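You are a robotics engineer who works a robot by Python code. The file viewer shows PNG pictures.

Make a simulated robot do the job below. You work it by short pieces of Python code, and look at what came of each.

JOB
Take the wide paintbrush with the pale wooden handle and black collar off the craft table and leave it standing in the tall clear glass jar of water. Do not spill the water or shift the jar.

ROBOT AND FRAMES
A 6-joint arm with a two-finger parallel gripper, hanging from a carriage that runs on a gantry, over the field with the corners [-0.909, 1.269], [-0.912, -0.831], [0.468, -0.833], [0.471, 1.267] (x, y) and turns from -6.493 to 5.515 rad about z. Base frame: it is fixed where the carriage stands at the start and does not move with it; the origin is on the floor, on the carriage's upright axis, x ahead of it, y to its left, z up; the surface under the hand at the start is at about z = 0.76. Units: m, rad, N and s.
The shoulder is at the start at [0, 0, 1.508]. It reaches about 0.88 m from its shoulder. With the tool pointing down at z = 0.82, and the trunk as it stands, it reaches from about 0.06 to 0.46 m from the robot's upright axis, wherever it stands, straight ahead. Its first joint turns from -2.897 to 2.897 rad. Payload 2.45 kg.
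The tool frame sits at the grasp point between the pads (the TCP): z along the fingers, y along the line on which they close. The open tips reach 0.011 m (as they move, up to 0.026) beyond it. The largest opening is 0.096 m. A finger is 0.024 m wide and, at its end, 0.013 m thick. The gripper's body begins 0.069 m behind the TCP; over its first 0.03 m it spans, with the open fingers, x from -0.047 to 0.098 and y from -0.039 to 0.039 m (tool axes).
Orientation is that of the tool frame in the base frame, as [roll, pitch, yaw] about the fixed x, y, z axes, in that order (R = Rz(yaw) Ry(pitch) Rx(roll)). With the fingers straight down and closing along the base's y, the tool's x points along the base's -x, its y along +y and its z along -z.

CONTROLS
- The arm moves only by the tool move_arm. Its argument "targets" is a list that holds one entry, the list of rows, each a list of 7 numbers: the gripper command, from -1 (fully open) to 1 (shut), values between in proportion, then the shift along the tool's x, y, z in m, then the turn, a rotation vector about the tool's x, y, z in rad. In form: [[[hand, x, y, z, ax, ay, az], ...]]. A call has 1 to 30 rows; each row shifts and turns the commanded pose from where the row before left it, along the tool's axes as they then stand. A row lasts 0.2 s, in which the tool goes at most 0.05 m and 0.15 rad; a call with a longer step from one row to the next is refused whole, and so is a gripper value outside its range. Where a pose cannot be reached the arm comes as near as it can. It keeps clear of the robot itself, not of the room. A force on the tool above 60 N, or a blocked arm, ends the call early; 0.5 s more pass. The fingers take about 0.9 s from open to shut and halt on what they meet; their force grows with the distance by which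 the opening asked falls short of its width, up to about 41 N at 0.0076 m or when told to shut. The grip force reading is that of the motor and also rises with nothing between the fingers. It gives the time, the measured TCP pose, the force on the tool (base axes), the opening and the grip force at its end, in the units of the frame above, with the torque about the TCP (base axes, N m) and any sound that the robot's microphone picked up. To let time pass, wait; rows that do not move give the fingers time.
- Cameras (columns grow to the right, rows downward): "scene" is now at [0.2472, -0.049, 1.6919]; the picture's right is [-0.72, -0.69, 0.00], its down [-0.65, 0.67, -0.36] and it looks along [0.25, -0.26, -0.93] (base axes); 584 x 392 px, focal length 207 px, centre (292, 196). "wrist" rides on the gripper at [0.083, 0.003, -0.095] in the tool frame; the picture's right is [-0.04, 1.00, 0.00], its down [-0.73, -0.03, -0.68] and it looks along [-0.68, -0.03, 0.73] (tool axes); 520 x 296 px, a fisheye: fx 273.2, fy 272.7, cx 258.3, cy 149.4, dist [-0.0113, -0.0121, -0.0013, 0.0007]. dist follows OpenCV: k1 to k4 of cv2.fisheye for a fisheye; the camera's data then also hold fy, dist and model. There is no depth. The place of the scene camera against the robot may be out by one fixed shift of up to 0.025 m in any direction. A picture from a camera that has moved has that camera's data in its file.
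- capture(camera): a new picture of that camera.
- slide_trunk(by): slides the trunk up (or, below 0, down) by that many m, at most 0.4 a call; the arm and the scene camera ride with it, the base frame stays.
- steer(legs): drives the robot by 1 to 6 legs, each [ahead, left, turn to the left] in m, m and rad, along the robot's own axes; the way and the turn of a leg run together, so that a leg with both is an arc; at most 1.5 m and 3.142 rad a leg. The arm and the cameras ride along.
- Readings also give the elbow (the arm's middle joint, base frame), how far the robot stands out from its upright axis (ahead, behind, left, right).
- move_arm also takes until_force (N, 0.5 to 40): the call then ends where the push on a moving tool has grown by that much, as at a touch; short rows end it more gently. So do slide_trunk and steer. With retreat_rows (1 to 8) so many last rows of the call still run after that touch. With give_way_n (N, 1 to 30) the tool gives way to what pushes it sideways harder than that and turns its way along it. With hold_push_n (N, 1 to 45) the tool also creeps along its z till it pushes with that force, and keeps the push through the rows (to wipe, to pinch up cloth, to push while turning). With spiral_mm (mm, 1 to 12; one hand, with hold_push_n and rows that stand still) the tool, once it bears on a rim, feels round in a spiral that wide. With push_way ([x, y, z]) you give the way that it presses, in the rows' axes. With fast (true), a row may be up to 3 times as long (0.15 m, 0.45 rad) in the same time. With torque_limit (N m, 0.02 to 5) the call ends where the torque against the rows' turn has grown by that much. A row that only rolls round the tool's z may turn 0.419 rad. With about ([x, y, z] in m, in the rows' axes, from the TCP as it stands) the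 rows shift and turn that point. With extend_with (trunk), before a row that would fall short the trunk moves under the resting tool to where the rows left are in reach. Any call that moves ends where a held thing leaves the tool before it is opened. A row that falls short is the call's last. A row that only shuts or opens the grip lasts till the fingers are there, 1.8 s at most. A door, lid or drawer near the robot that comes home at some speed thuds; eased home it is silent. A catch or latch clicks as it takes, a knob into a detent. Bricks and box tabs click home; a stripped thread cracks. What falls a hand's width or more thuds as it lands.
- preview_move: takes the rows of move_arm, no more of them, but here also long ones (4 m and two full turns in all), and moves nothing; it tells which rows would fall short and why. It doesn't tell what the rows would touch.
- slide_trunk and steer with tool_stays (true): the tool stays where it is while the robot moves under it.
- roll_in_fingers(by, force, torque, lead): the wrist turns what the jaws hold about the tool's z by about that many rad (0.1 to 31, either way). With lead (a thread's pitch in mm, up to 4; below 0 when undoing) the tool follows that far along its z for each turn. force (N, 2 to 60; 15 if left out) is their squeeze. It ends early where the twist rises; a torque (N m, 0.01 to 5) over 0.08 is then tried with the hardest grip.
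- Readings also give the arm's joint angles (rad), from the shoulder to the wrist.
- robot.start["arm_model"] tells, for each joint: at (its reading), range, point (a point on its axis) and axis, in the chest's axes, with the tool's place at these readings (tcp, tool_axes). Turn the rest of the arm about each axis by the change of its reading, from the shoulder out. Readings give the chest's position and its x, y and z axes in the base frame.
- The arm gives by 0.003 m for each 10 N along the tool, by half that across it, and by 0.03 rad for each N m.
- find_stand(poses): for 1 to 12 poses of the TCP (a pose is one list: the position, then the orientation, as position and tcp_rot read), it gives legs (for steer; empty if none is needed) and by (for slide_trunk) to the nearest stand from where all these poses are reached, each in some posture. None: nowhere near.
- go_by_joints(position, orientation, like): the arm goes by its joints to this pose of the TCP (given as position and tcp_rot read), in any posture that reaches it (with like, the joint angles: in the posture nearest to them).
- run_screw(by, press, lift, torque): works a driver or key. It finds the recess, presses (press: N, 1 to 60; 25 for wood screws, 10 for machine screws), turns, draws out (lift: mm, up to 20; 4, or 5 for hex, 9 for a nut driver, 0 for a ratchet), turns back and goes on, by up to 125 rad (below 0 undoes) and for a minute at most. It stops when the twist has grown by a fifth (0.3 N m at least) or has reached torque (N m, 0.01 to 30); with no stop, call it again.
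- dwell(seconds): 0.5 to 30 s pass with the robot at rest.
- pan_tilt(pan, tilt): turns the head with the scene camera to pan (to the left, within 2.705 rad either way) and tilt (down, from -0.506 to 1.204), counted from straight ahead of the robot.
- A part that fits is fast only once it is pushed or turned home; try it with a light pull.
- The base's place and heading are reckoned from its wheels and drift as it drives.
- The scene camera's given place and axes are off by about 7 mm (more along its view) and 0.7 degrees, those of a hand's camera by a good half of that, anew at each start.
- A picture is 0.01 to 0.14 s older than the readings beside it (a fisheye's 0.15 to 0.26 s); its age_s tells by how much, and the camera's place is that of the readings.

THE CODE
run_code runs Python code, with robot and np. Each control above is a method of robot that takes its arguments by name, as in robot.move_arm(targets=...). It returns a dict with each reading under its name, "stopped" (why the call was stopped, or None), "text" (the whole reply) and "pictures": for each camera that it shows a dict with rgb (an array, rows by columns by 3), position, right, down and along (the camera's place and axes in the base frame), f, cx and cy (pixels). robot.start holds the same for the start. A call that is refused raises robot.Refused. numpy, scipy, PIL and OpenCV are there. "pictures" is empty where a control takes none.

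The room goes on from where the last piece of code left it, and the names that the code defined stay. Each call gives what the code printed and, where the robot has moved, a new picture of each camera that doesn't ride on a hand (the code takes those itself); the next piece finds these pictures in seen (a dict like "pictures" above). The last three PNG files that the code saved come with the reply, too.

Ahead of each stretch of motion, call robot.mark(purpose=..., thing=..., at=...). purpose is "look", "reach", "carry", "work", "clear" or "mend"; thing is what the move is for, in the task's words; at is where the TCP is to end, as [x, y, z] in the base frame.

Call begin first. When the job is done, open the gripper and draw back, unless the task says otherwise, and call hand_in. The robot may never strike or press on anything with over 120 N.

Request:
begin()

```text
The code runs in /workdir/runs/start0.
time_s: 0.0
position: [0.3631, -0.3771, 1.1068]
tcp_rot: [-3.14, 0.0, -3.141]
ft_force: [0.1, 0.2, -0.2]
ft_torque: [-0.03, 0.01, 0.0]
opening: 0.0957
grip_force: 0.1
joint angles: [0.803, 0.606, 0.0, 1.386, 0.0, -1.991, -0.803]
elbow: [0.1601, -0.1658, 1.2378]
trunk travel left (down, up): [-0.462, 0.14]
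robot x, y, heading: [0.0018, -0.0017, 0.001]
stands out: [0.417, 0.097, 0.097, 0.446]
chest position: [-0.0009, -0.0009, 1.5078]
chest axes: [[1.0, 0.0, 0.0], [0.0, 1.0, 0.0], [0.0, 0.0, 1.0]]
head pan, tilt: [-0.805, 1.201]
at 0 s; pictures: scene
```

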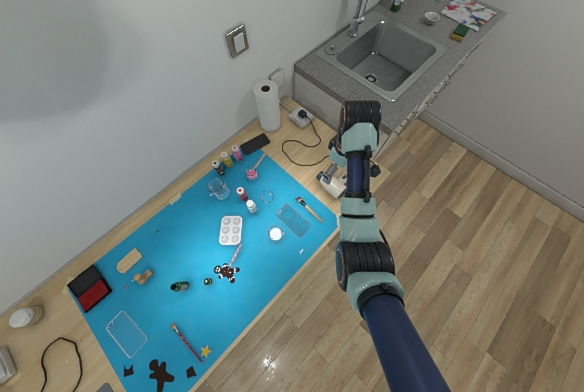

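```python
from PIL import Image
import cv2, json
s=robot.start
print(s.keys())
for k,v in s.items():
    if k not in('pictures',): print(k, v)
p=s['pictures']['scene']
print({k:v for k,v in p.items() if k!='rgb'})
im=Image.fromarray(p['rgb'])
im.crop((190,130,350,290)).resize((1120,1120),Image.LANCZOS).save('a.png')
w=robot.capture(camera='wrist')
print(w.keys())
pw=w['pictures']['wrist']
print({k:v for k,v in pw.items() if k!='rgb'})
Image.fromarray(pw['rgb']).resize((1560,888),Image.LANCZOS).save('w.png')
```

```text
dict_keys(['stopped', 'text', 'time_s', 'position', 'tcp_rot', 'ft_force', 'ft_torque', 'opening', 'grip_force', 'joint angles', 'elbow', 'trunk travel left (down, up)', 'robot x, y, heading', 'stands out', 'chest position', 'chest axes', 'head pan, tilt', 'pictures', 'arm_model'])
stopped None
text time_s: 0.0
position: [0.3631, -0.3771, 1.1068]
tcp_rot: [-3.14, 0.0, -3.141]
ft_force: [0.1, 0.2, -0.2]
ft_torque: [-0.03, 0.01, 0.0]
opening: 0.0957
grip_force: 0.1
joint angles: [0.803, 0.606, 0.0, 1.386, 0.0, -1.991, -0.803]
elbow: [0.1601, -0.1658, 1.2378]
trunk travel left (down, up): [-0.462, 0.14]
robot x, y, heading: [0.0018, -0.0017, 0.001]
stands out: [0.417, 0.097, 0.097, 0.446]
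chest position: [-0.0009, -0.0009, 1.5078]
chest axes: [[1.0, 0.0, 0.0], [0.0, 1.0, 0.0], [0.0, 0.0, 1.0]]
head pan, tilt: [-0.805, 1.201]
time_s 0.0
position [0.3631, -0.3771, 1.1068]
tcp_rot [-3.14, 0.0, -3.141]
ft_force [0.1, 0.2, -0.2]
ft_torque [-0.03, 0.01, 0.0]
opening 0.0957
grip_force 0.1
joint angles [0.803, 0.606, 0.0, 1.386, 0.0, -1.991, -0.803]
elbow [0.1601, -0.1658, 1.2378]
trunk travel left (down, up) [-0.462, 0.14]
robot x, y, heading [0.0018, -0.0017, 0.001]
stands out [0.417, 0.097, 0.097, 0.446]
chest position [-0.0009, -0.0009, 1.5078]
chest axes [[1.0, 0.0, 0.0], [0.0, 1.0, 0.0], [0.0, 0.0, 1.0]]
head pan, tilt [-0.805, 1.201]
arm_model {'at': [0.8032, 0.60528, 0.0, 1.38579, 0.0, -1.99107, -0.8032], 'range': [[-2.86234, 2.86234], [-1.15192, 2.16421], [0.0, 0.0], [0.03491, 2.56563], [-2.86234, 2.86234], [-2.00713, 0.95993], [-3.00197, 3.00197]], 'point': [[0.0, 0.0, 0.1009], [0.0, 0.0, 0.0], [0.042, -0.0435, -0.0873], [0.1607, -0.1665, -0.2703], [0.2327, -0.2411, -0.2639], [0.3638, -0.3769, -0.1796], [0.3638, -0.3769, -0.2496]], 'axis': [[0.0, 0.0, -1.0], [-0.7195, -0.6945, 0.0], [0.0, 0.0, 0.0], [-0.7195, -0.6945, 0.0], [0.634, -0.6569, 0.4081], [-0.7195, -0.6944, 0.0], [-0.0001, 0.0, -1.0]], 'slides': [False, False, False, False, False, False, False], 'tcp': [0.3638, -0.3769, -0.4012], 'tool_axes': [[-1.0, 0.0, 0.0001], [0.0, 1.0, 0.0], [-0.0001, 0.0, -1.0]]}
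{'position': array([ 0.2472, -0.049 ,  1.6919]), 'right': array([-0.72  , -0.6939,  0.    ]), 'down': array([-0.6468,  0.6711, -0.3624]), 'along': array([ 0.2515, -0.2609, -0.932 ]), 'f': 207.2, 'cx': 292.0, 'cy': 196.0, 'age_s': 0.089}
dict_keys(['stopped', 'text', 'taken', 'pictures'])
{'position': array([ 0.2812, -0.3736,  1.2015]), 'right': array([ 3.930e-02,  9.992e-01, -3.000e-04]), 'down': array([ 0.7353, -0.0288,  0.6771]), 'along': array([ 0.6766, -0.0268, -0.7358]), 'f': 273.2, 'cx': 258.3, 'cy': 149.4, 'fy': 272.7, 'dist': array([-0.0113, -0.0121, -0.0013,  0.0007]), 'model': 'fisheye', 'age_s': 0.169}
at 0 s; pictures: a.png, w.png
```

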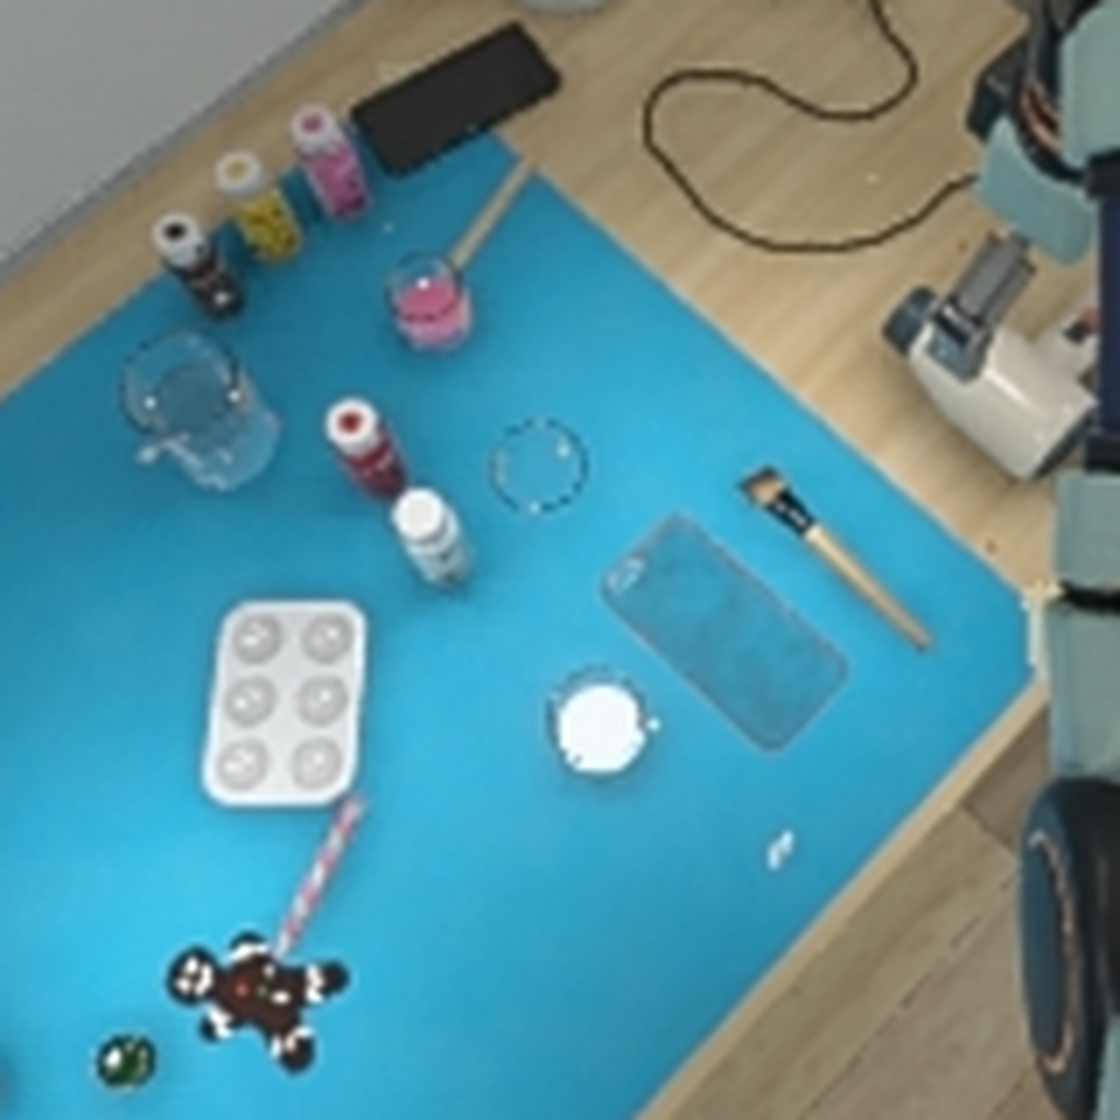

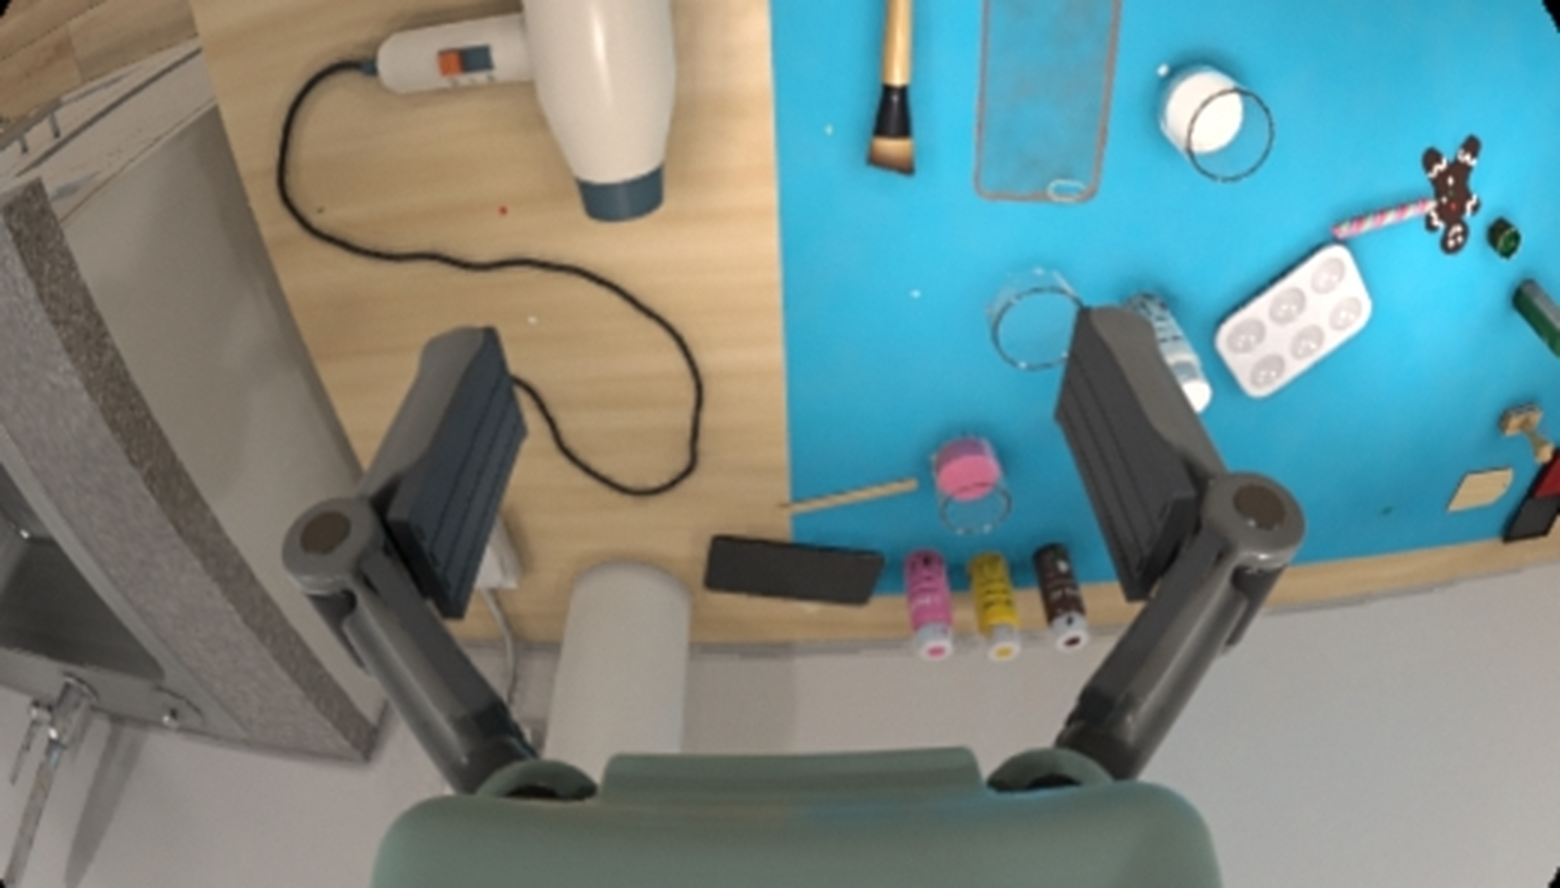

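```python
from scipy.spatial.transform import Rotation as Rot
def ray(p,u,v):
    if p.get('model')=='fisheye':
        K=np.array([[p['f'],0,p['cx']],[0,p['fy'],p['cy']],[0,0,1.]])
        xd=(u-p['cx'])/p['f']; yd=(v-p['cy'])/p['fy']
        td=np.hypot(xd,yd); k=p['dist']; t=td
        for _ in range(20):
            t=td/(1+k[0]*t**2+k[1]*t**4+k[2]*t**6+k[3]*t**8)
        s=np.sin(t)/max(td,1e-9)
        d=xd*s*p['right']+yd*s*p['down']+np.cos(t)*p['along']
    else:
        d=(u-p['cx'])/p['f']*p['right']+(v-p['cy'])/p['f']*p['down']+p['along']
    return d/np.linalg.norm(d)
def onz(p,u,v,z):
    d=ray(p,u,v); return p['position']+d*(z-p['position'][2])/d[2]
def proj(p,X):
    d=np.asarray(X)-p['position']; x,y,z=d@p['right'],d@p['down'],d@p['along']
    if p.get('model')=='fisheye':
        r=np.hypot(x,y); t=np.arctan2(r,z); k=p['dist']
        td=t*(1+k[0]*t**2+k[1]*t**4+k[2]*t**6+k[3]*t**8)
        return np.array([p['cx']+p['f']*td*x/r, p['cy']+p['fy']*td*y/r])
    return np.array([p['cx']+p['f']*x/z,p['cy']+p['f']*y/z])
def tri(obs):
    A=np.zeros((3,3));b=np.zeros(3)
    for p,u,v in obs:
        d=ray(p,u,v);M=np.eye(3)-np.outer(d,d);A+=M;b+=M@p['position']
    X=np.linalg.solve(A,b)
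    return X,[np.round(proj(p,X)-[u,v],1) for p,u,v in obs]
ps0=p; pw0=pw
S=lambda x,y:(190+x/7-0.5,130+y/7-0.5)
W=lambda x,y:(x/3-0.5,y/3-0.5)
for n,(a,b) in dict(tip=((755,477),(890,170)),collar=((813,527),(897,86)),pinkcap=((312,124),(935,650)),yelcap=((237,171),(1003,651)),brncap=((177,232),(1072,642)),stick=((530,160),(780,507)),straw=((355,800),(1335,233)),phoneC=((518,22),(705,588)),phoneD=((392,175),(885,555))).items():
    print(n,tri([(ps0,*S(*a)),(pw0,*W(*b))]))
for n,a in dict(tip=(755,477),end=(930,645),col=(813,527),jarbase=(230,445)).items():
    print(n,onz(ps0,*S(*a),0.76))
im.crop((200,170,240,210)).resize((1000,1000),Image.BICUBIC).save('a.png')
im.resize((1752,1176),Image.LANCZOS).save('b.png')
```

```text
tip (array([ 0.46918018, -0.31762398,  0.76884226]), [array([0.2, 0.6]), array([-0.6,  1.6])])
collar (array([ 0.41465762, -0.31601202,  0.77916793]), [array([0.3, 0.5]), array([-0.4,  1.6])])
pinkcap (array([ 0.85206699, -0.27020864,  0.8373405 ]), [array([-0.1,  1.4]), array([-1.9,  2. ])])
yelcap (array([ 0.85981303, -0.21040614,  0.83744855]), [array([-0.1,  1.4]), array([-1.7,  2. ])])
brncap (array([ 0.84876142, -0.1518185 ,  0.84100038]), [array([0. , 1.4]), array([-1.6,  2. ])])
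stick (array([ 0.78135485, -0.39407399,  0.73403191]), [array([-0.1,  1. ]), array([-1.5,  1.6])])
straw (array([0.50386833, 0.01413552, 0.75349256]), [array([0.4, 0.8]), array([-0.6,  1.7])])
phoneC (array([ 0.87184122, -0.46733542,  0.74902632]), [array([-0.4,  1.3]), array([-2. ,  1.7])])
phoneD (array([ 0.83723044, -0.30582123,  0.74629618]), [array([-0.1,  1.6]), array([-2.1,  2.4])])
tip [ 0.47423168 -0.32164975  0.76      ]
end [ 0.31012917 -0.31564779  0.76      ]
col [ 0.42098249 -0.32259229  0.76      ]
jarbase [ 0.75256761 -0.08635705  0.76      ]
at 0 s; pictures: a.png, b.png
```

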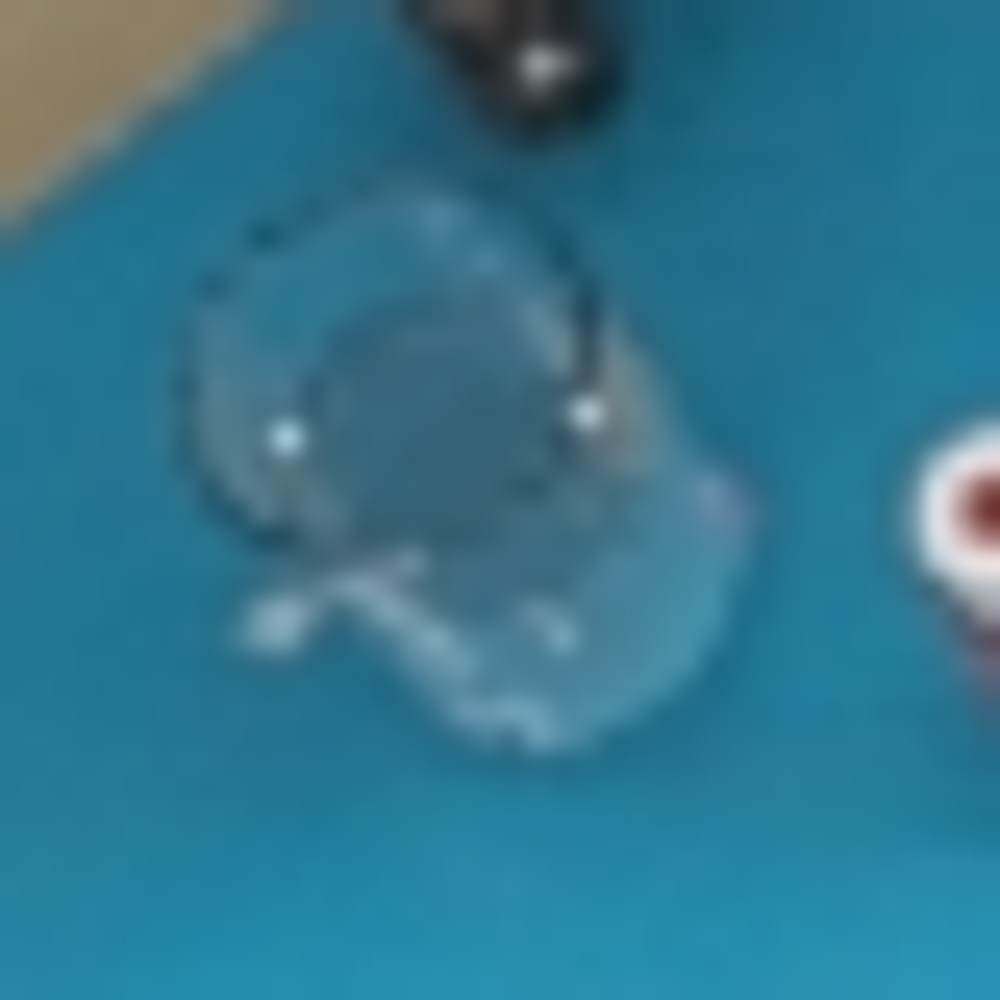

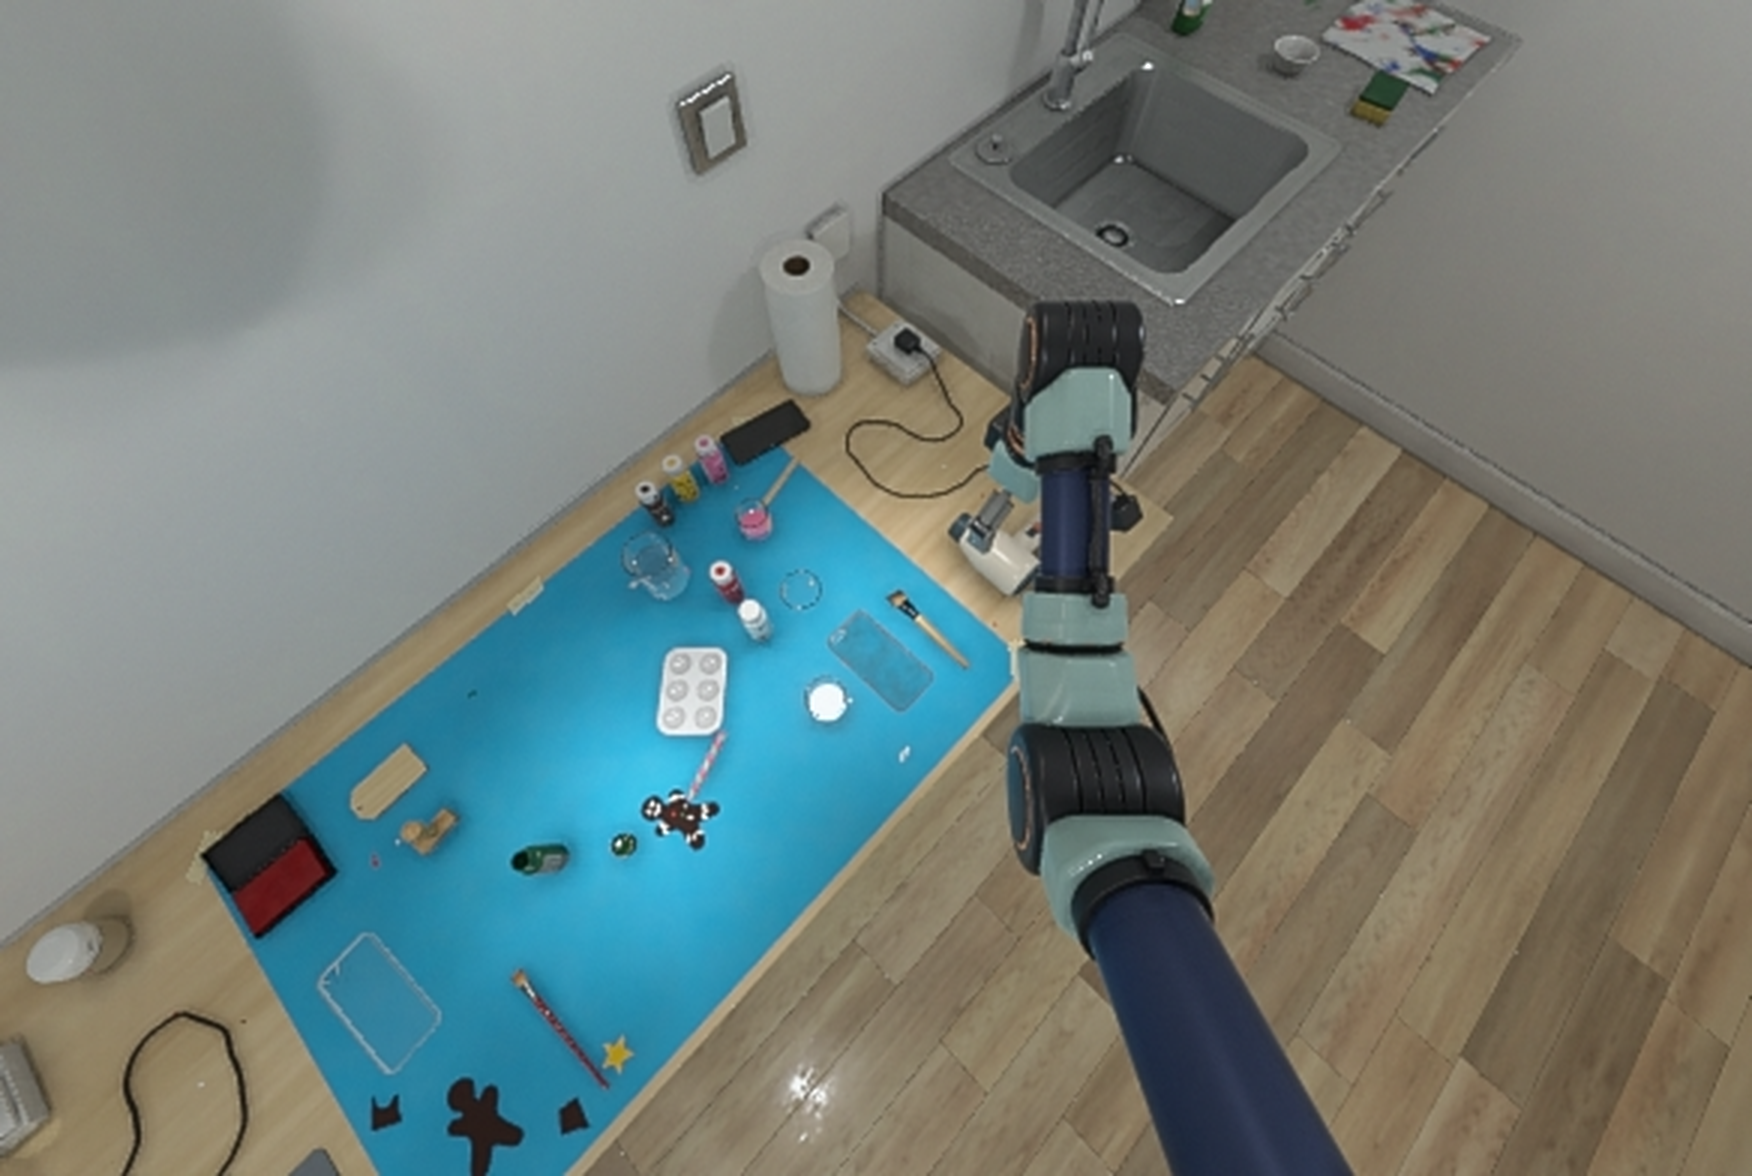

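```python
from scipy.optimize import least_squares
am=s['arm_model']
q0=np.array(am['at']);P=np.array(am['point']);AX=np.array(am['axis']);RG=np.array(am['range'])
T0=np.array(am['tcp']);R0=np.array(am['tool_axes']).T
def fk(q,chest):
    R=np.eye(3);t=np.zeros(3);pts=[]
    for i in range(7):
        pts.append(R@P[i]+t+chest)
        if i==2: continue
        Ri=Rot.from_rotvec(AX[i]/np.linalg.norm(AX[i])*(q[i]-q0[i])).as_matrix()
        t=R@(P[i]-Ri@P[i])+t;R=R@Ri
    return R@T0+t+chest,R@R0,pts
idx=[0,1,3,4,5,6]
def ik(pos,R,chest,qi):
    def f(x):
        q=np.zeros(7);q[idx]=x;p_,R_,_=fk(q,chest)
        return np.r_[p_-pos,0.3*Rot.from_matrix(R_@R.T).as_rotvec()]
    r=least_squares(f,np.clip(qi[idx],RG[idx,0]+1e-4,RG[idx,1]-1e-4),bounds=(RG[idx,0],RG[idx,1]))
    q=np.zeros(7);q[idx]=r.x;return q,np.linalg.norm(r.fun)
def Rgrasp(a,yaw=0):
    x=np.array([-np.cos(a),0,-np.sin(a)]);z=np.array([np.sin(a),0,-np.cos(a)])
    return Rot.from_euler('z',yaw).as_matrix()@np.c_[x,np.cross(z,x),z]
def Rplace(b,psi):
    x=np.array([np.sin(b),0,np.cos(b)]);z=np.array([np.cos(b),0,-np.sin(b)])
    return Rot.from_euler('z',psi).as_matrix()@np.c_[x,np.cross(z,x),z]
d2r=np.pi/180
# jar
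J=lambda x,y:(200+x/25-0.5,170+y/25-0.5)
b=onz(ps0,*J(565,565),0.76);print('base',b)
for h in(0.09,0.10,0.11,0.12,0.13,0.14):
    c=onz(ps0,*J(390,362),0.76+h); print(h,c, np.linalg.norm(onz(ps0,*J(185,380),0.76+h)-onz(ps0,*J(595,345),0.76+h)))
for n,(u,v) in dict(edge1=(1015,682),edge2=(600,1140),wall1=(400,650),wall2=(770,355),red=(733,592),white=(760,632),brown=(662,517),glassW=(826,700),dryer=(1000,585),dryer2=(955,535)).items():
    print(n,onz(ps0,u/3-.5,v/3-.5,0.76))
for dz in(-0.25,-0.3):
    ch=np.array([-0.0009,-0.0009,1.5078+dz])
    q,e=ik(np.array([0.325,-0.316,0.785]),Rgrasp(25*d2r),ch,q0);print('grasp',dz,q.round(2),round(e,4),fk(q,ch)[2][3].round(3))
    for b_ in(25,38):
      for psi in(-15,-30,-45):
        for z in(1.06,0.90):
            R=Rplace(b_*d2r,psi*d2r)
            pos=np.array([0.755,-0.085,z])-0.02*R[:,2]
            q,e=ik(pos,R,ch,np.array([0,1,0,0.8,0.5,-0.8,-2.5]));print(dz,b_,psi,z,q.round(2),round(e,4),fk(q,ch)[2][3].round(3))
```

```text
base [ 0.75745021 -0.08872746  0.76      ]
0.09 [ 0.76126382 -0.08809088  0.85      ] 0.07254484758310438
0.1 [ 0.75515783 -0.08762656  0.86      ] 0.07168316748353075
0.11 [ 0.74905183 -0.08716224  0.87      ] 0.07082148738395712
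0.12 [ 0.74294583 -0.08669793  0.88      ] 0.06995980728438347
0.13 [ 0.73683984 -0.08623361  0.89      ] 0.06909812718480977
0.14 [ 0.73073384 -0.08576929  0.9       ] 0.06823644708523614
edge1 [ 0.24340369 -0.34629095  0.76      ]
edge2 [0.24728256 0.42940133 0.76      ]
wall1 [0.96171519 0.27611666 0.76      ]
wall2 [ 0.97373372 -0.51076495  0.76      ]
red [ 0.66277859 -0.14573205  0.76      ]
white [ 0.58164897 -0.13066862  0.76      ]
brown [ 0.8510785  -0.15228148  0.76      ]
glassW [ 0.43066973 -0.1276639   0.76      ]
dryer [ 0.36180088 -0.45259959  0.76      ]
dryer2 [ 0.47332689 -0.46954816  0.76      ]
grasp -0.25 [ 0.94  0.16  0.    1.76  0.35 -1.65 -0.86] 0.0 [ 0.055 -0.076  0.915]
-0.25 25 -15 1.06 [ 0.05  0.76  0.    1.39 -0.22 -1.03 -2.94] 0.0 [ 0.269 -0.015  1.027]
-0.25 25 -15 0.9 [ 0.05  0.63  0.    1.08 -0.33 -0.62 -2.77] 0.0 [ 0.238 -0.013  0.994]
-0.25 25 -30 1.06 [-0.04  0.82  0.    1.26 -0.58 -1.1  -2.59] 0.0 [0.283 0.012 1.044]
-0.25 25 -30 0.9 [-0.04  0.72  0.    0.92 -0.8  -0.75 -2.24] 0.0 [0.26  0.011 1.016]
-0.25 25 -45 1.06 [-0.12  0.95  0.    1.   -0.87 -1.2  -2.24] 0.0 [0.307 0.035 1.082]
-0.25 25 -45 0.9 [-0.12  0.95  0.    0.47 -1.13 -0.9  -1.73] 0.0 [0.307 0.035 1.083]
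-0.25 38 -15 1.06 [ 0.06  0.91  0.    1.26 -0.17 -1.27 -2.97] 0.0 [ 0.3   -0.019  1.068]
-0.25 38 -15 0.9 [ 0.06  0.75  0.    1.02 -0.2  -0.89 -2.89] 0.0 [ 0.267 -0.017  1.024]
-0.25 38 -30 1.06 [-0.02  0.96  0.    1.15 -0.44 -1.3  -2.66] 0.0 [0.31  0.005 1.085]
-0.25 38 -30 0.9 [-0.02  0.83  0.    0.88 -0.53 -0.94 -2.46] 0.0 [0.284 0.004 1.045]
-0.25 38 -45 1.06 [-0.08  1.08  0.    0.89 -0.66 -1.34 -2.34] 0.0 [0.327 0.026 1.123]
-0.25 38 -45 0.9 [-0.08  1.04  0.    0.46 -0.81 -0.98 -1.99] 0.0 [0.321 0.025 1.109]
grasp -0.3 [ 0.94  0.21  0.    1.88  0.36 -1.8  -0.8 ] 0.0 [ 0.063 -0.088  0.869]
-0.3 25 -15 1.06 [ 0.05  0.84  0.    1.42 -0.21 -1.14 -2.96] 0.0 [ 0.286 -0.015  0.997]
-0.3 25 -15 0.9 [ 0.05  0.65  0.    1.21 -0.28 -0.76 -2.85] 0.0 [ 0.242 -0.013  0.948]
-0.3 25 -30 1.06 [-0.04  0.89  0.    1.3  -0.55 -1.19 -2.65] 0.0 [0.297 0.012 1.014]
-0.3 25 -30 0.9 [-0.04  0.73  0.    1.08 -0.69 -0.87 -2.39] 0.0 [0.261 0.011 0.968]
-0.3 25 -45 1.06 [-0.12  1.01  0.    1.05 -0.84 -1.27 -2.33] 0.0 [0.317 0.036 1.052]
-0.3 25 -45 0.9 [-0.12  0.9   0.    0.75 -0.99 -1.01 -1.97] 0.0 [0.296 0.034 1.015]
-0.3 38 -15 1.06 [ 0.06  0.99  0.    1.27 -0.16 -1.37 -2.98] 0.0 [ 0.314 -0.02   1.043]
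-0.3 38 -15 0.9 [ 0.06  0.78  0.    1.13 -0.19 -1.02 -2.92] 0.0 [ 0.273 -0.018  0.981]
-0.3 38 -30 1.06 [-0.02  1.04  0.    1.16 -0.43 -1.38 -2.7 ] 0.0 [0.323 0.005 1.06 ]
-0.3 38 -30 0.9 [-0.02  0.84  0.    1.01 -0.48 -1.07 -2.54] 0.0 [0.288 0.005 1.   ]
-0.3 38 -45 1.06 [-0.08  1.15  0.    0.91 -0.65 -1.41 -2.39] 0.0 [0.336 0.027 1.097]
-0.3 38 -45 0.9 [-0.08  1.    0.    0.7  -0.73 -1.13 -2.15] 0.0 [0.315 0.025 1.047]
at 0 s; pictures: none, as the robot has not moved
```

```python
from scipy.spatial.transform import Slerp
last=s
def pose(r): return np.array(r['position']),Rot.from_euler('xyz',r['tcp_rot']).as_matrix()
def gv(w): return float(np.clip(1-2*w/0.096,-1,1))
def rows_from(poses,grips,start):
    p_,R_=start;rows=[]
    for (p2,R2),g in zip(poses,grips):
        d=R_.T@(p2-p_);rv=Rot.from_matrix(R_.T@R2).as_rotvec()
        rows.append([float(g),*map(float,d),*map(float,rv)]);p_,R_=p2,R2
    return rows
def ease(n):
    t=np.arange(1,n+1)/n;return 0.5-0.5*np.cos(np.pi*t)
def line(start,p2,R2,n,g0,g1):
    p1,R1=start;sl=Slerp([0,1],Rot.from_matrix([R1,R2]));e=ease(n)
    return rows_from([(p1+(p2-p1)*t,sl(min(t,1)).as_matrix()) for t in e],[g0+(g1-g0)*t for t in e],start)
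def show(r):
    print({k:r[k] for k in('stopped','time_s','position','tcp_rot','ft_force','opening','grip_force','joint angles','chest position') if k in r})
def wshot(name,k=3):
    p_=robot.capture(camera='wrist')['pictures']['wrist']
    Image.fromarray(p_['rgb']).resize((520*k,296*k),Image.LANCZOS).save(name);return p_
A=25*d2r
rows=line(pose(last),np.array([0.315,-0.317,1.107]),Rgrasp(A),6,-1,gv(0.04))
print(robot.preview_move(targets=[rows])['text'])
robot.mark(purpose='reach',thing='wide paintbrush',at=[0.325,-0.317,0.785])
last=robot.move_arm(targets=[rows]);show(last)
pw1=wshot('w.png');print(last['pictures'].keys())
```

```text
every row is in reach
{'stopped': None, 'time_s': 1.7, 'position': [0.3146, -0.3158, 1.1073], 'tcp_rot': [-3.141, 0.437, 3.14], 'ft_force': [-0.5, 0.9, 0.4], 'opening': 0.0395, 'grip_force': 0.1, 'joint angles': [0.96, 0.222, 0.0, 1.936, 0.372, -1.876, -0.794], 'chest position': [-0.0009, -0.0009, 1.5078]}
dict_keys([])
at 2 s; pictures: scene, w.png
```

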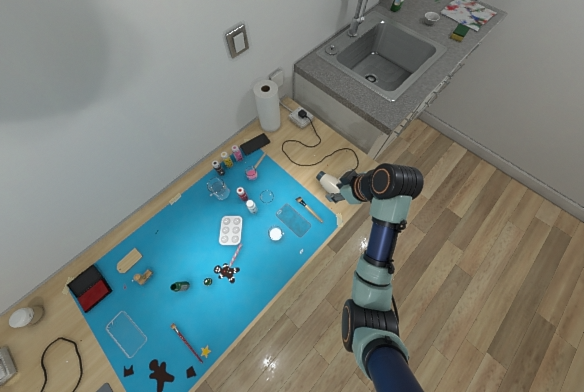

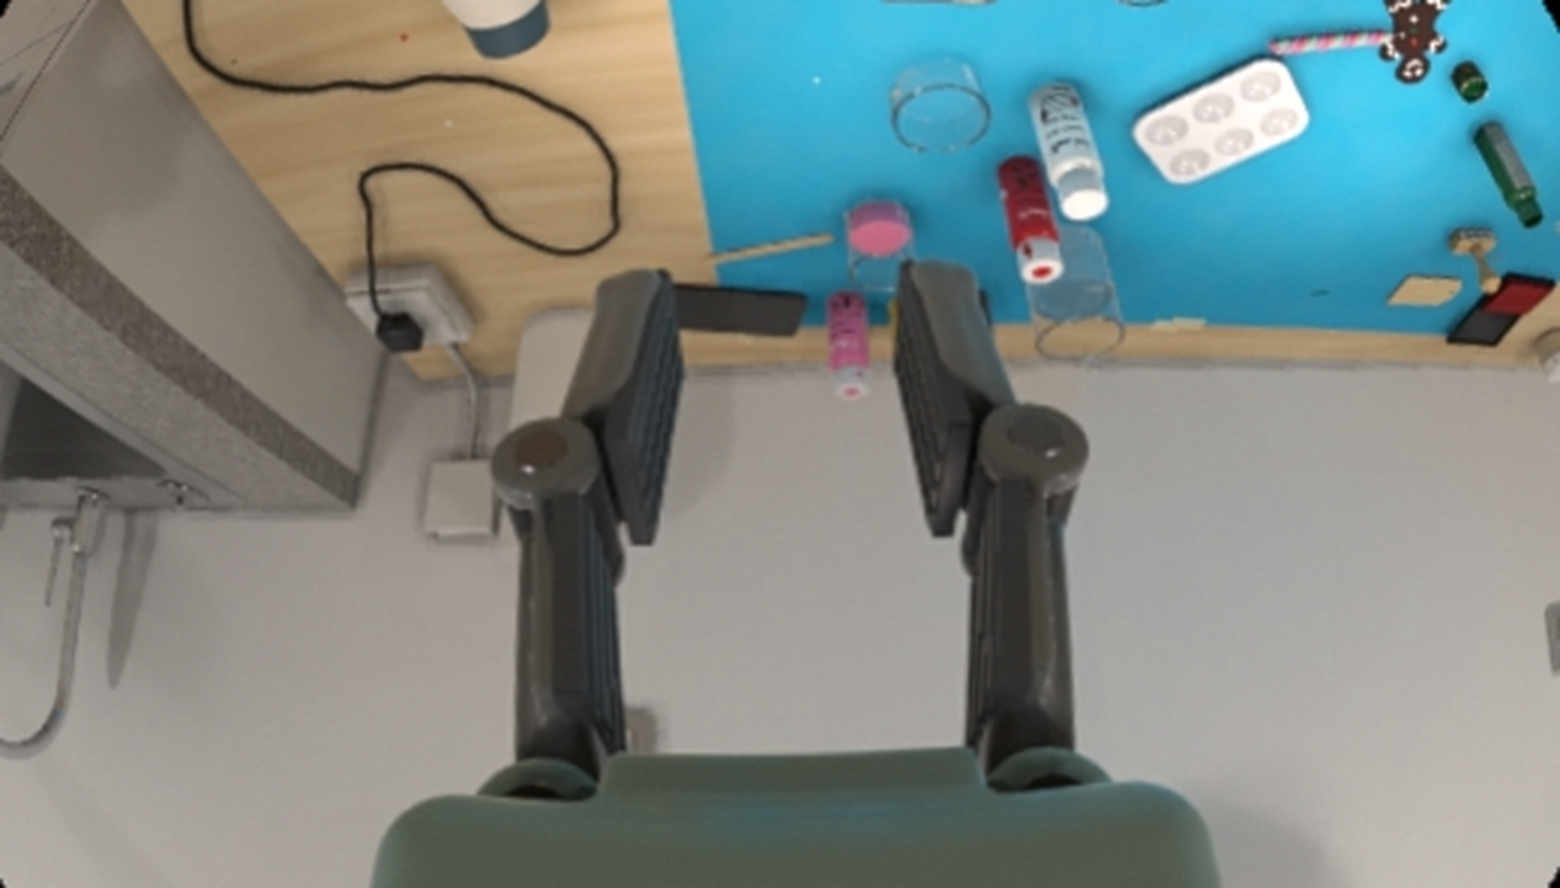

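```python
ps1=seen['scene']
last=robot.slide_trunk(by=-0.25);show(last)
pw2=wshot('w.png')
ps2=robot.capture(camera='scene')['pictures']['scene']
Image.fromarray(ps2['rgb']).crop((160,90,400,290)).resize((1440,1200),Image.LANCZOS).save('a.png')
print(pw2['position'],ps2['position'])
```

```text
{'stopped': None, 'time_s': 5.3, 'position': [0.3151, -0.3169, 0.8569], 'tcp_rot': [3.138, 0.433, 3.138], 'ft_force': [0.1, -0.5, -1.2], 'opening': 0.0395, 'grip_force': 0.1, 'joint angles': [0.96, 0.22, 0.0, 1.929, 0.37, -1.871, -0.798], 'chest position': [-0.0007, -0.0011, 1.2612]}
[ 0.2004 -0.3132  0.908 ] [ 0.2472 -0.0489  1.4442]
at 5 s; pictures: scene, w.png, a.png
```

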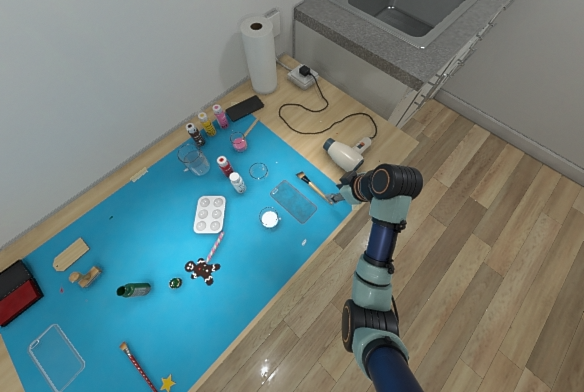

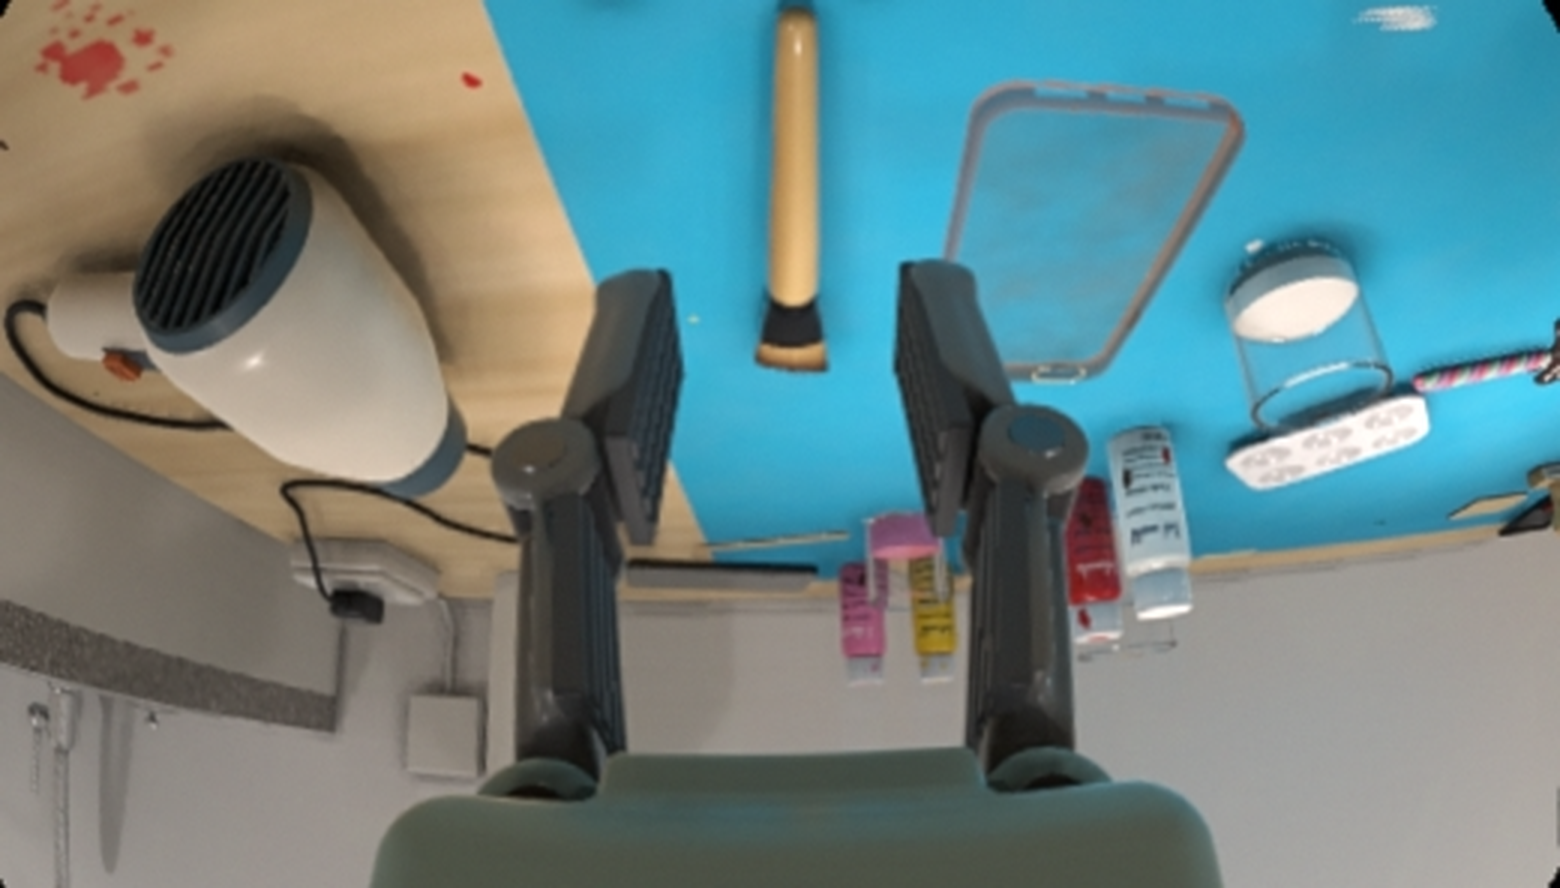

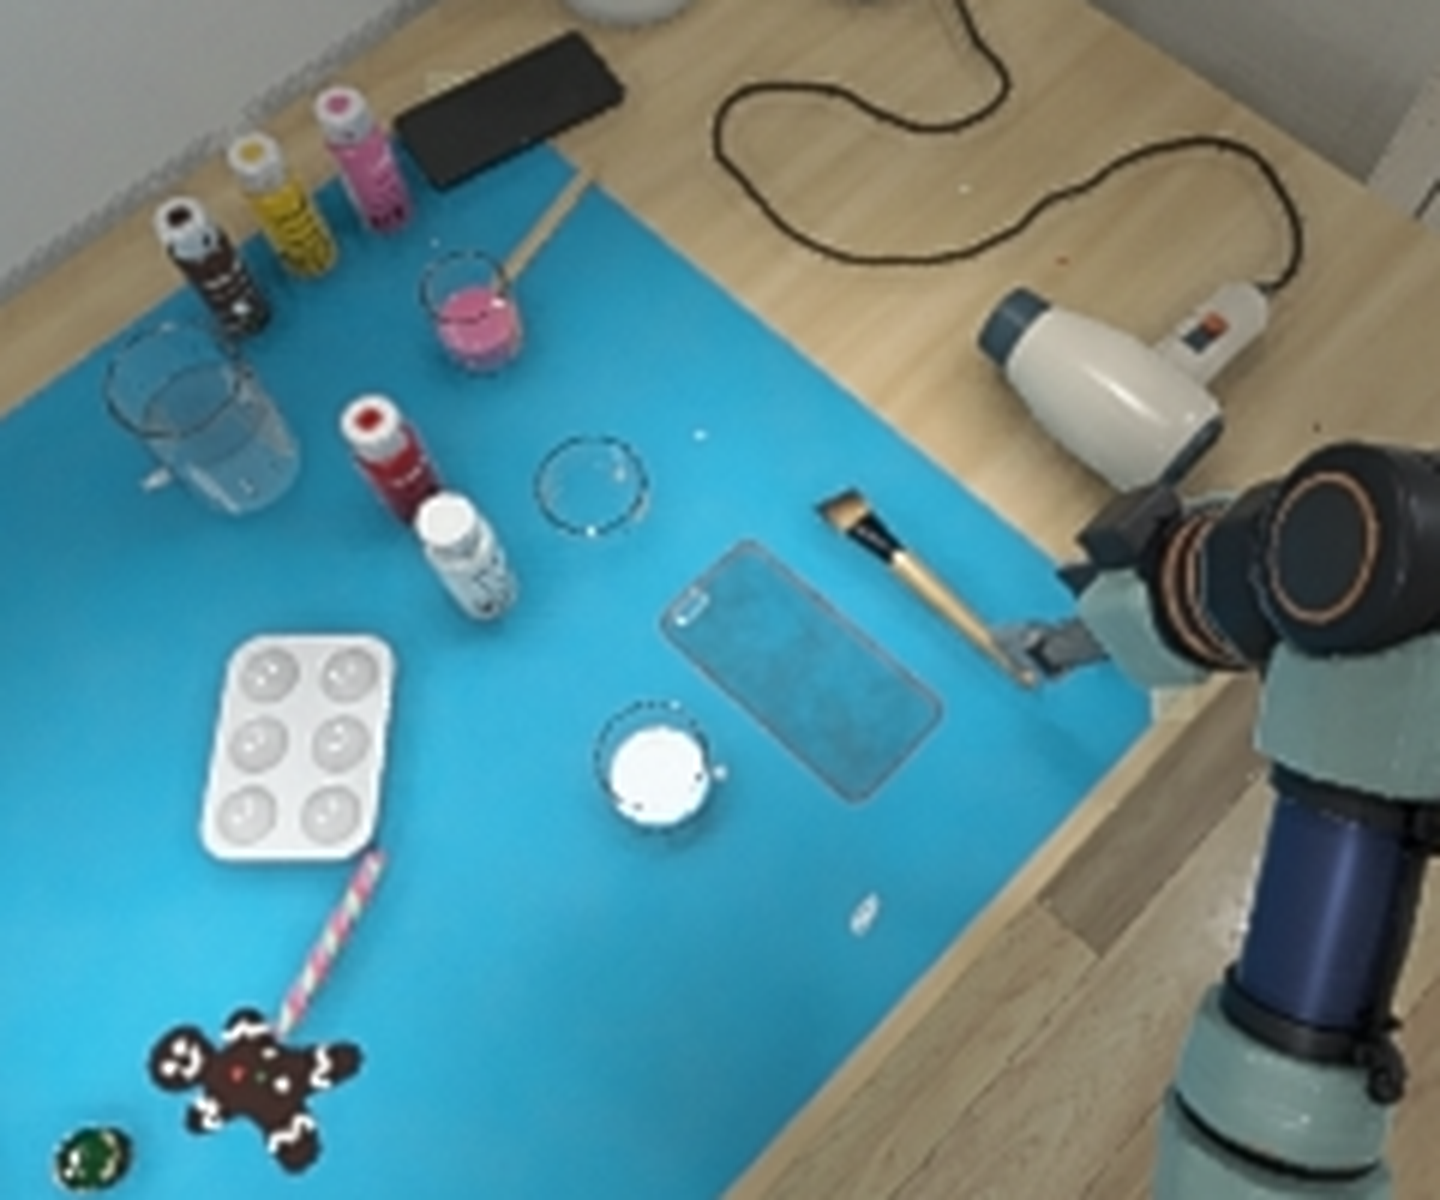

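```python
S2=lambda x,y:(160+x/6-0.5,90+y/6-0.5)
cams={'w0':pw0,'w1':pw1,'w2':pw2,'s0':ps0,'s2':ps2}
cv={'w0':W,'w1':W,'w2':W,'s0':S,'s2':S2}
F={
'A':(1,dict(w0=(828,129),w2=(693,319))),
'B':(1,dict(w0=(915,293),w1=(816,79),s2=(700,434))),
'C':(1,dict(w0=(532,320),w1=(447,122),s2=(964,188),s0=(872,178))),
'red':(1,dict(w0=(503,210),w1=(404,37),s2=(1062,260),s0=(962,246))),
'red2':(1,dict(w2=(471,79),s0=(991,546))),
'scuff':(1,dict(w2=(1400,18),s2=(865,913),s0=(780,850))),
'gs':(1,dict(w0=(1162,70),w2=(1254,246),s2=(720,772),s0=(654,723))),
'dark':(1,dict(w0=(1387,511),w1=(1319,293),w2=(1380,523))),
'brL':(0,dict(w0=(867,165),w2=(754,364),s2=(855,489))),
'brR':(0,dict(w0=(914,175),w2=(829,372),s2=(815,510))),
'stL':(0,dict(w0=(780,507),w1=(708,259),w2=(705,549),s2=(590,175),s0=(530,160))),
'stR':(0,dict(w0=(917,484),w1=(832,238),w2=(848,536))),
'straw':(0,dict(w0=(1335,233),w1=(1272,47),w2=(1415,383),s2=(378,853),s0=(358,797))),
'pink':(0,dict(w0=(935,650),w1=(851,392),s2=(338,103),s0=(312,124))),
'yel':(0,dict(w0=(1003,651),s2=(251,151),s0=(237,171))),
'brn':(0,dict(w0=(1072,642),s2=(179,215),s0=(177,232))),
'redcap':(0,dict(w1=(1041,272),s2=(369,418),s0=(350,421))),
'whcap':(0,dict(w1=(1083,203),s2=(442,521),s0=(418,514))),
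'hole':(0,dict(w0=(1066,190),w2=(1058,374),s2=(690,607),s0=(624,573))),
'end':(0,dict(w2=(797,8),s2=(1034,684),s0=(930,645))),
'collar':(0,dict(w0=(897,86),w2=(793,306),s2=(897,556),s0=(811,529))),
}
def adj(p_,dt,dr):
    M=np.c_[p_['right'],p_['down'],p_['along']]
    q=dict(p_);q['position']=p_['position']+M@dt
    M2=M@Rot.from_rotvec(dr).as_matrix()
    q['right'],q['down'],q['along']=M2.T
    return q
def BA(F,cams,cv):
    names=list(F);cn=list(cams)
    X0=np.array([tri([(cams[c],*cv[c](*uv)) for c,uv in F[n][1].items()])[0] for n in names])
    nc=len(cn)
    def mk(x):
        return {c:adj(cams[c],(x[0:3] if c[0]=='w' else x[6:9])+x[13+6*i:16+6*i],(x[3:6] if c[0]=='w' else x[9:12])+x[16+6*i:19+6*i]) for i,c in enumerate(cn)}
    def f(x):
        C=mk(x);X=x[13+6*nc:].reshape(-1,3);r=[x[0:3]/0.003,x[3:6]/0.006,x[6:9]/0.015,x[9:12]/0.01,[(x[12]-0.76)/0.01]]
        for i in range(nc): r+= [x[13+6*i:16+6*i]/0.0007,x[16+6*i:19+6*i]/0.002]
        for n,Xi in zip(names,X):
            for c,uv in F[n][1].items(): r.append((proj(C[c],Xi)-cv[c](*uv))/0.45)
            if F[n][0]: r.append([(Xi[2]-x[12])/0.0007])
        return np.concatenate(r)
    x0=np.r_[np.zeros(12),0.76,np.zeros(6*nc),X0.ravel()]
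    r=least_squares(f,x0,loss='soft_l1',x_scale=0.01)
    cov=np.linalg.inv(r.jac.T@r.jac);sd=np.sqrt(np.diag(cov))
    x=r.x;C=mk(x)
    print('wrist',x[:6].round(4),'scene',x[6:12].round(4),'table',x[12].round(4),'+-',sd[12].round(4),'cost',r.cost)
    X=x[13+6*nc:].reshape(-1,3);SD=sd[13+6*nc:].reshape(-1,3)
    for n,Xi,si in zip(names,X,SD):
        print(n,Xi.round(4),si.round(4),{c:tuple((proj(C[c],Xi)-cv[c](*uv)).round(1).tolist()) for c,uv in F[n][1].items()})
    return x,C,dict(zip(names,X))
xb,C,X=BA(F,cams,cv)
Image.fromarray(pw1['rgb']).crop((330,65,390,130)).resize((960,1040),Image.BICUBIC).save('a.png')
Image.fromarray(ps2['rgb']).crop((170,135,220,185)).resize((1000,1000),Image.BICUBIC).save('b.png')
Image.fromarray(pw2['rgb']).crop((190,0,340,150)).resize((1050,1050),Image.BICUBIC).save('c.png')
```

```text
wrist [ 0.      0.0025 -0.0019 -0.0083  0.0002  0.0004] scene [-0.0006  0.0033  0.0147 -0.0004 -0.002  -0.0019] table 0.7569 +- 0.003 cost 16.782714874282316
A [ 0.4524 -0.3498  0.7569] [0.0033 0.0034 0.0031] {'w0': (0.1, 0.0), 'w2': (-0.1, -0.0)}
B [ 0.567  -0.294   0.7568] [0.0035 0.0036 0.0031] {'w0': (0.1, 0.0), 'w1': (-0.1, 0.1), 's2': (0.2, 0.2)}
C [ 0.5753 -0.5497  0.7568] [0.0037 0.004  0.0031] {'w0': (-0.0, -0.1), 'w1': (0.0, 0.3), 's2': (-0.0, 0.3), 's0': (0.2, -0.1)}
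red [ 0.4911 -0.5509  0.7569] [0.0035 0.0038 0.0031] {'w0': (0.1, 0.0), 'w1': (-0.2, -0.1), 's2': (-0.1, 0.0), 's0': (-0.1, -0.0)}
red2 [ 0.3278 -0.391   0.7568] [0.0032 0.0033 0.0031] {'w2': (-0.0, 0.0), 's0': (0.0, 0.1)}
scuff [ 0.2955 -0.151   0.7567] [0.0032 0.0035 0.0031] {'w2': (0.1, -0.0), 's2': (0.0, -0.3), 's0': (-0.0, -0.4)}
gs [ 0.4056 -0.1508  0.757 ] [0.0032 0.0035 0.0031] {'w0': (0.1, 0.0), 'w2': (-0.1, -0.1), 's2': (0.0, 0.0), 's0': (-0.1, 0.1)}
dark [0.8167 0.2382 0.757 ] [0.0059 0.0067 0.0031] {'w0': (-0.7, 0.2), 'w1': (0.1, -0.0), 'w2': (0.3, -0.1)}
brL [ 0.4711 -0.3286  0.7665] [0.0033 0.0034 0.0031] {'w0': (-0.2, -0.2), 'w2': (0.1, 0.0), 's2': (-0.3, -0.2)}
brR [ 0.4774 -0.3007  0.7678] [0.0033 0.0034 0.0031] {'w0': (0.2, -0.1), 'w2': (-0.2, 0.0), 's2': (-0.3, 0.0)}
stL [ 0.7668 -0.3844  0.7574] [0.0044 0.0043 0.0038] {'w0': (1.9, 0.3), 'w1': (0.3, -0.2), 'w2': (-0.9, -0.1), 's2': (0.1, -0.5), 's0': (0.2, 0.0)}
stR [ 0.7436 -0.2806  0.7579] [0.0046 0.0041 0.0038] {'w0': (-0.2, 0.0), 'w1': (0.1, -0.1), 'w2': (0.1, 0.0)}
straw [0.5033 0.0109 0.7633] [0.0035 0.0041 0.0033] {'w0': (-0.2, -0.1), 'w1': (-0.3, 0.1), 'w2': (0.0, 0.2), 's2': (-0.0, 0.5), 's0': (-0.1, 0.4)}
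pink [ 0.8406 -0.2673  0.852 ] [0.0049 0.0043 0.0036] {'w0': (0.1, 0.2), 'w1': (-0.1, -0.2), 's2': (0.0, 0.1), 's0': (0.0, -0.1)}
yel [ 0.849  -0.209   0.8514] [0.005  0.0044 0.0037] {'w0': (0.0, 0.0), 's2': (0.0, 0.1), 's0': (-0.0, -0.1)}
brn [ 0.8383 -0.1517  0.8545] [0.0049 0.0044 0.0036] {'w0': (0.0, -0.0), 's2': (0.0, 0.0), 's0': (-0.0, -0.0)}
redcap [ 0.6564 -0.1427  0.8528] [0.004  0.0039 0.0036] {'w1': (-0.0, 0.0), 's2': (-0.0, 0.1), 's0': (0.0, 0.0)}
whcap [ 0.5833 -0.1314  0.849 ] [0.0038 0.0038 0.0036] {'w1': (0.0, -0.0), 's2': (0.2, -0.0), 's0': (-0.2, -0.1)}
hole [ 0.4862 -0.2065  0.7664] [0.0033 0.0035 0.0031] {'w0': (-0.2, 0.1), 'w2': (0.1, -0.0), 's2': (-0.1, -0.1), 's0': (0.3, 0.3)}
end [ 0.3125 -0.3099  0.761 ] [0.0034 0.0031 0.0036] {'w2': (-0.1, 0.0), 's2': (-0.0, 0.3), 's0': (-0.1, 0.2)}
collar [ 0.4207 -0.3132  0.7728] [0.0032 0.0033 0.003 ] {'w0': (-0.0, -0.0), 'w2': (0.2, -0.1), 's2': (0.3, -0.5), 's0': (-0.0, -0.3)}
at 5 s; pictures: a.png, b.png, c.png
```

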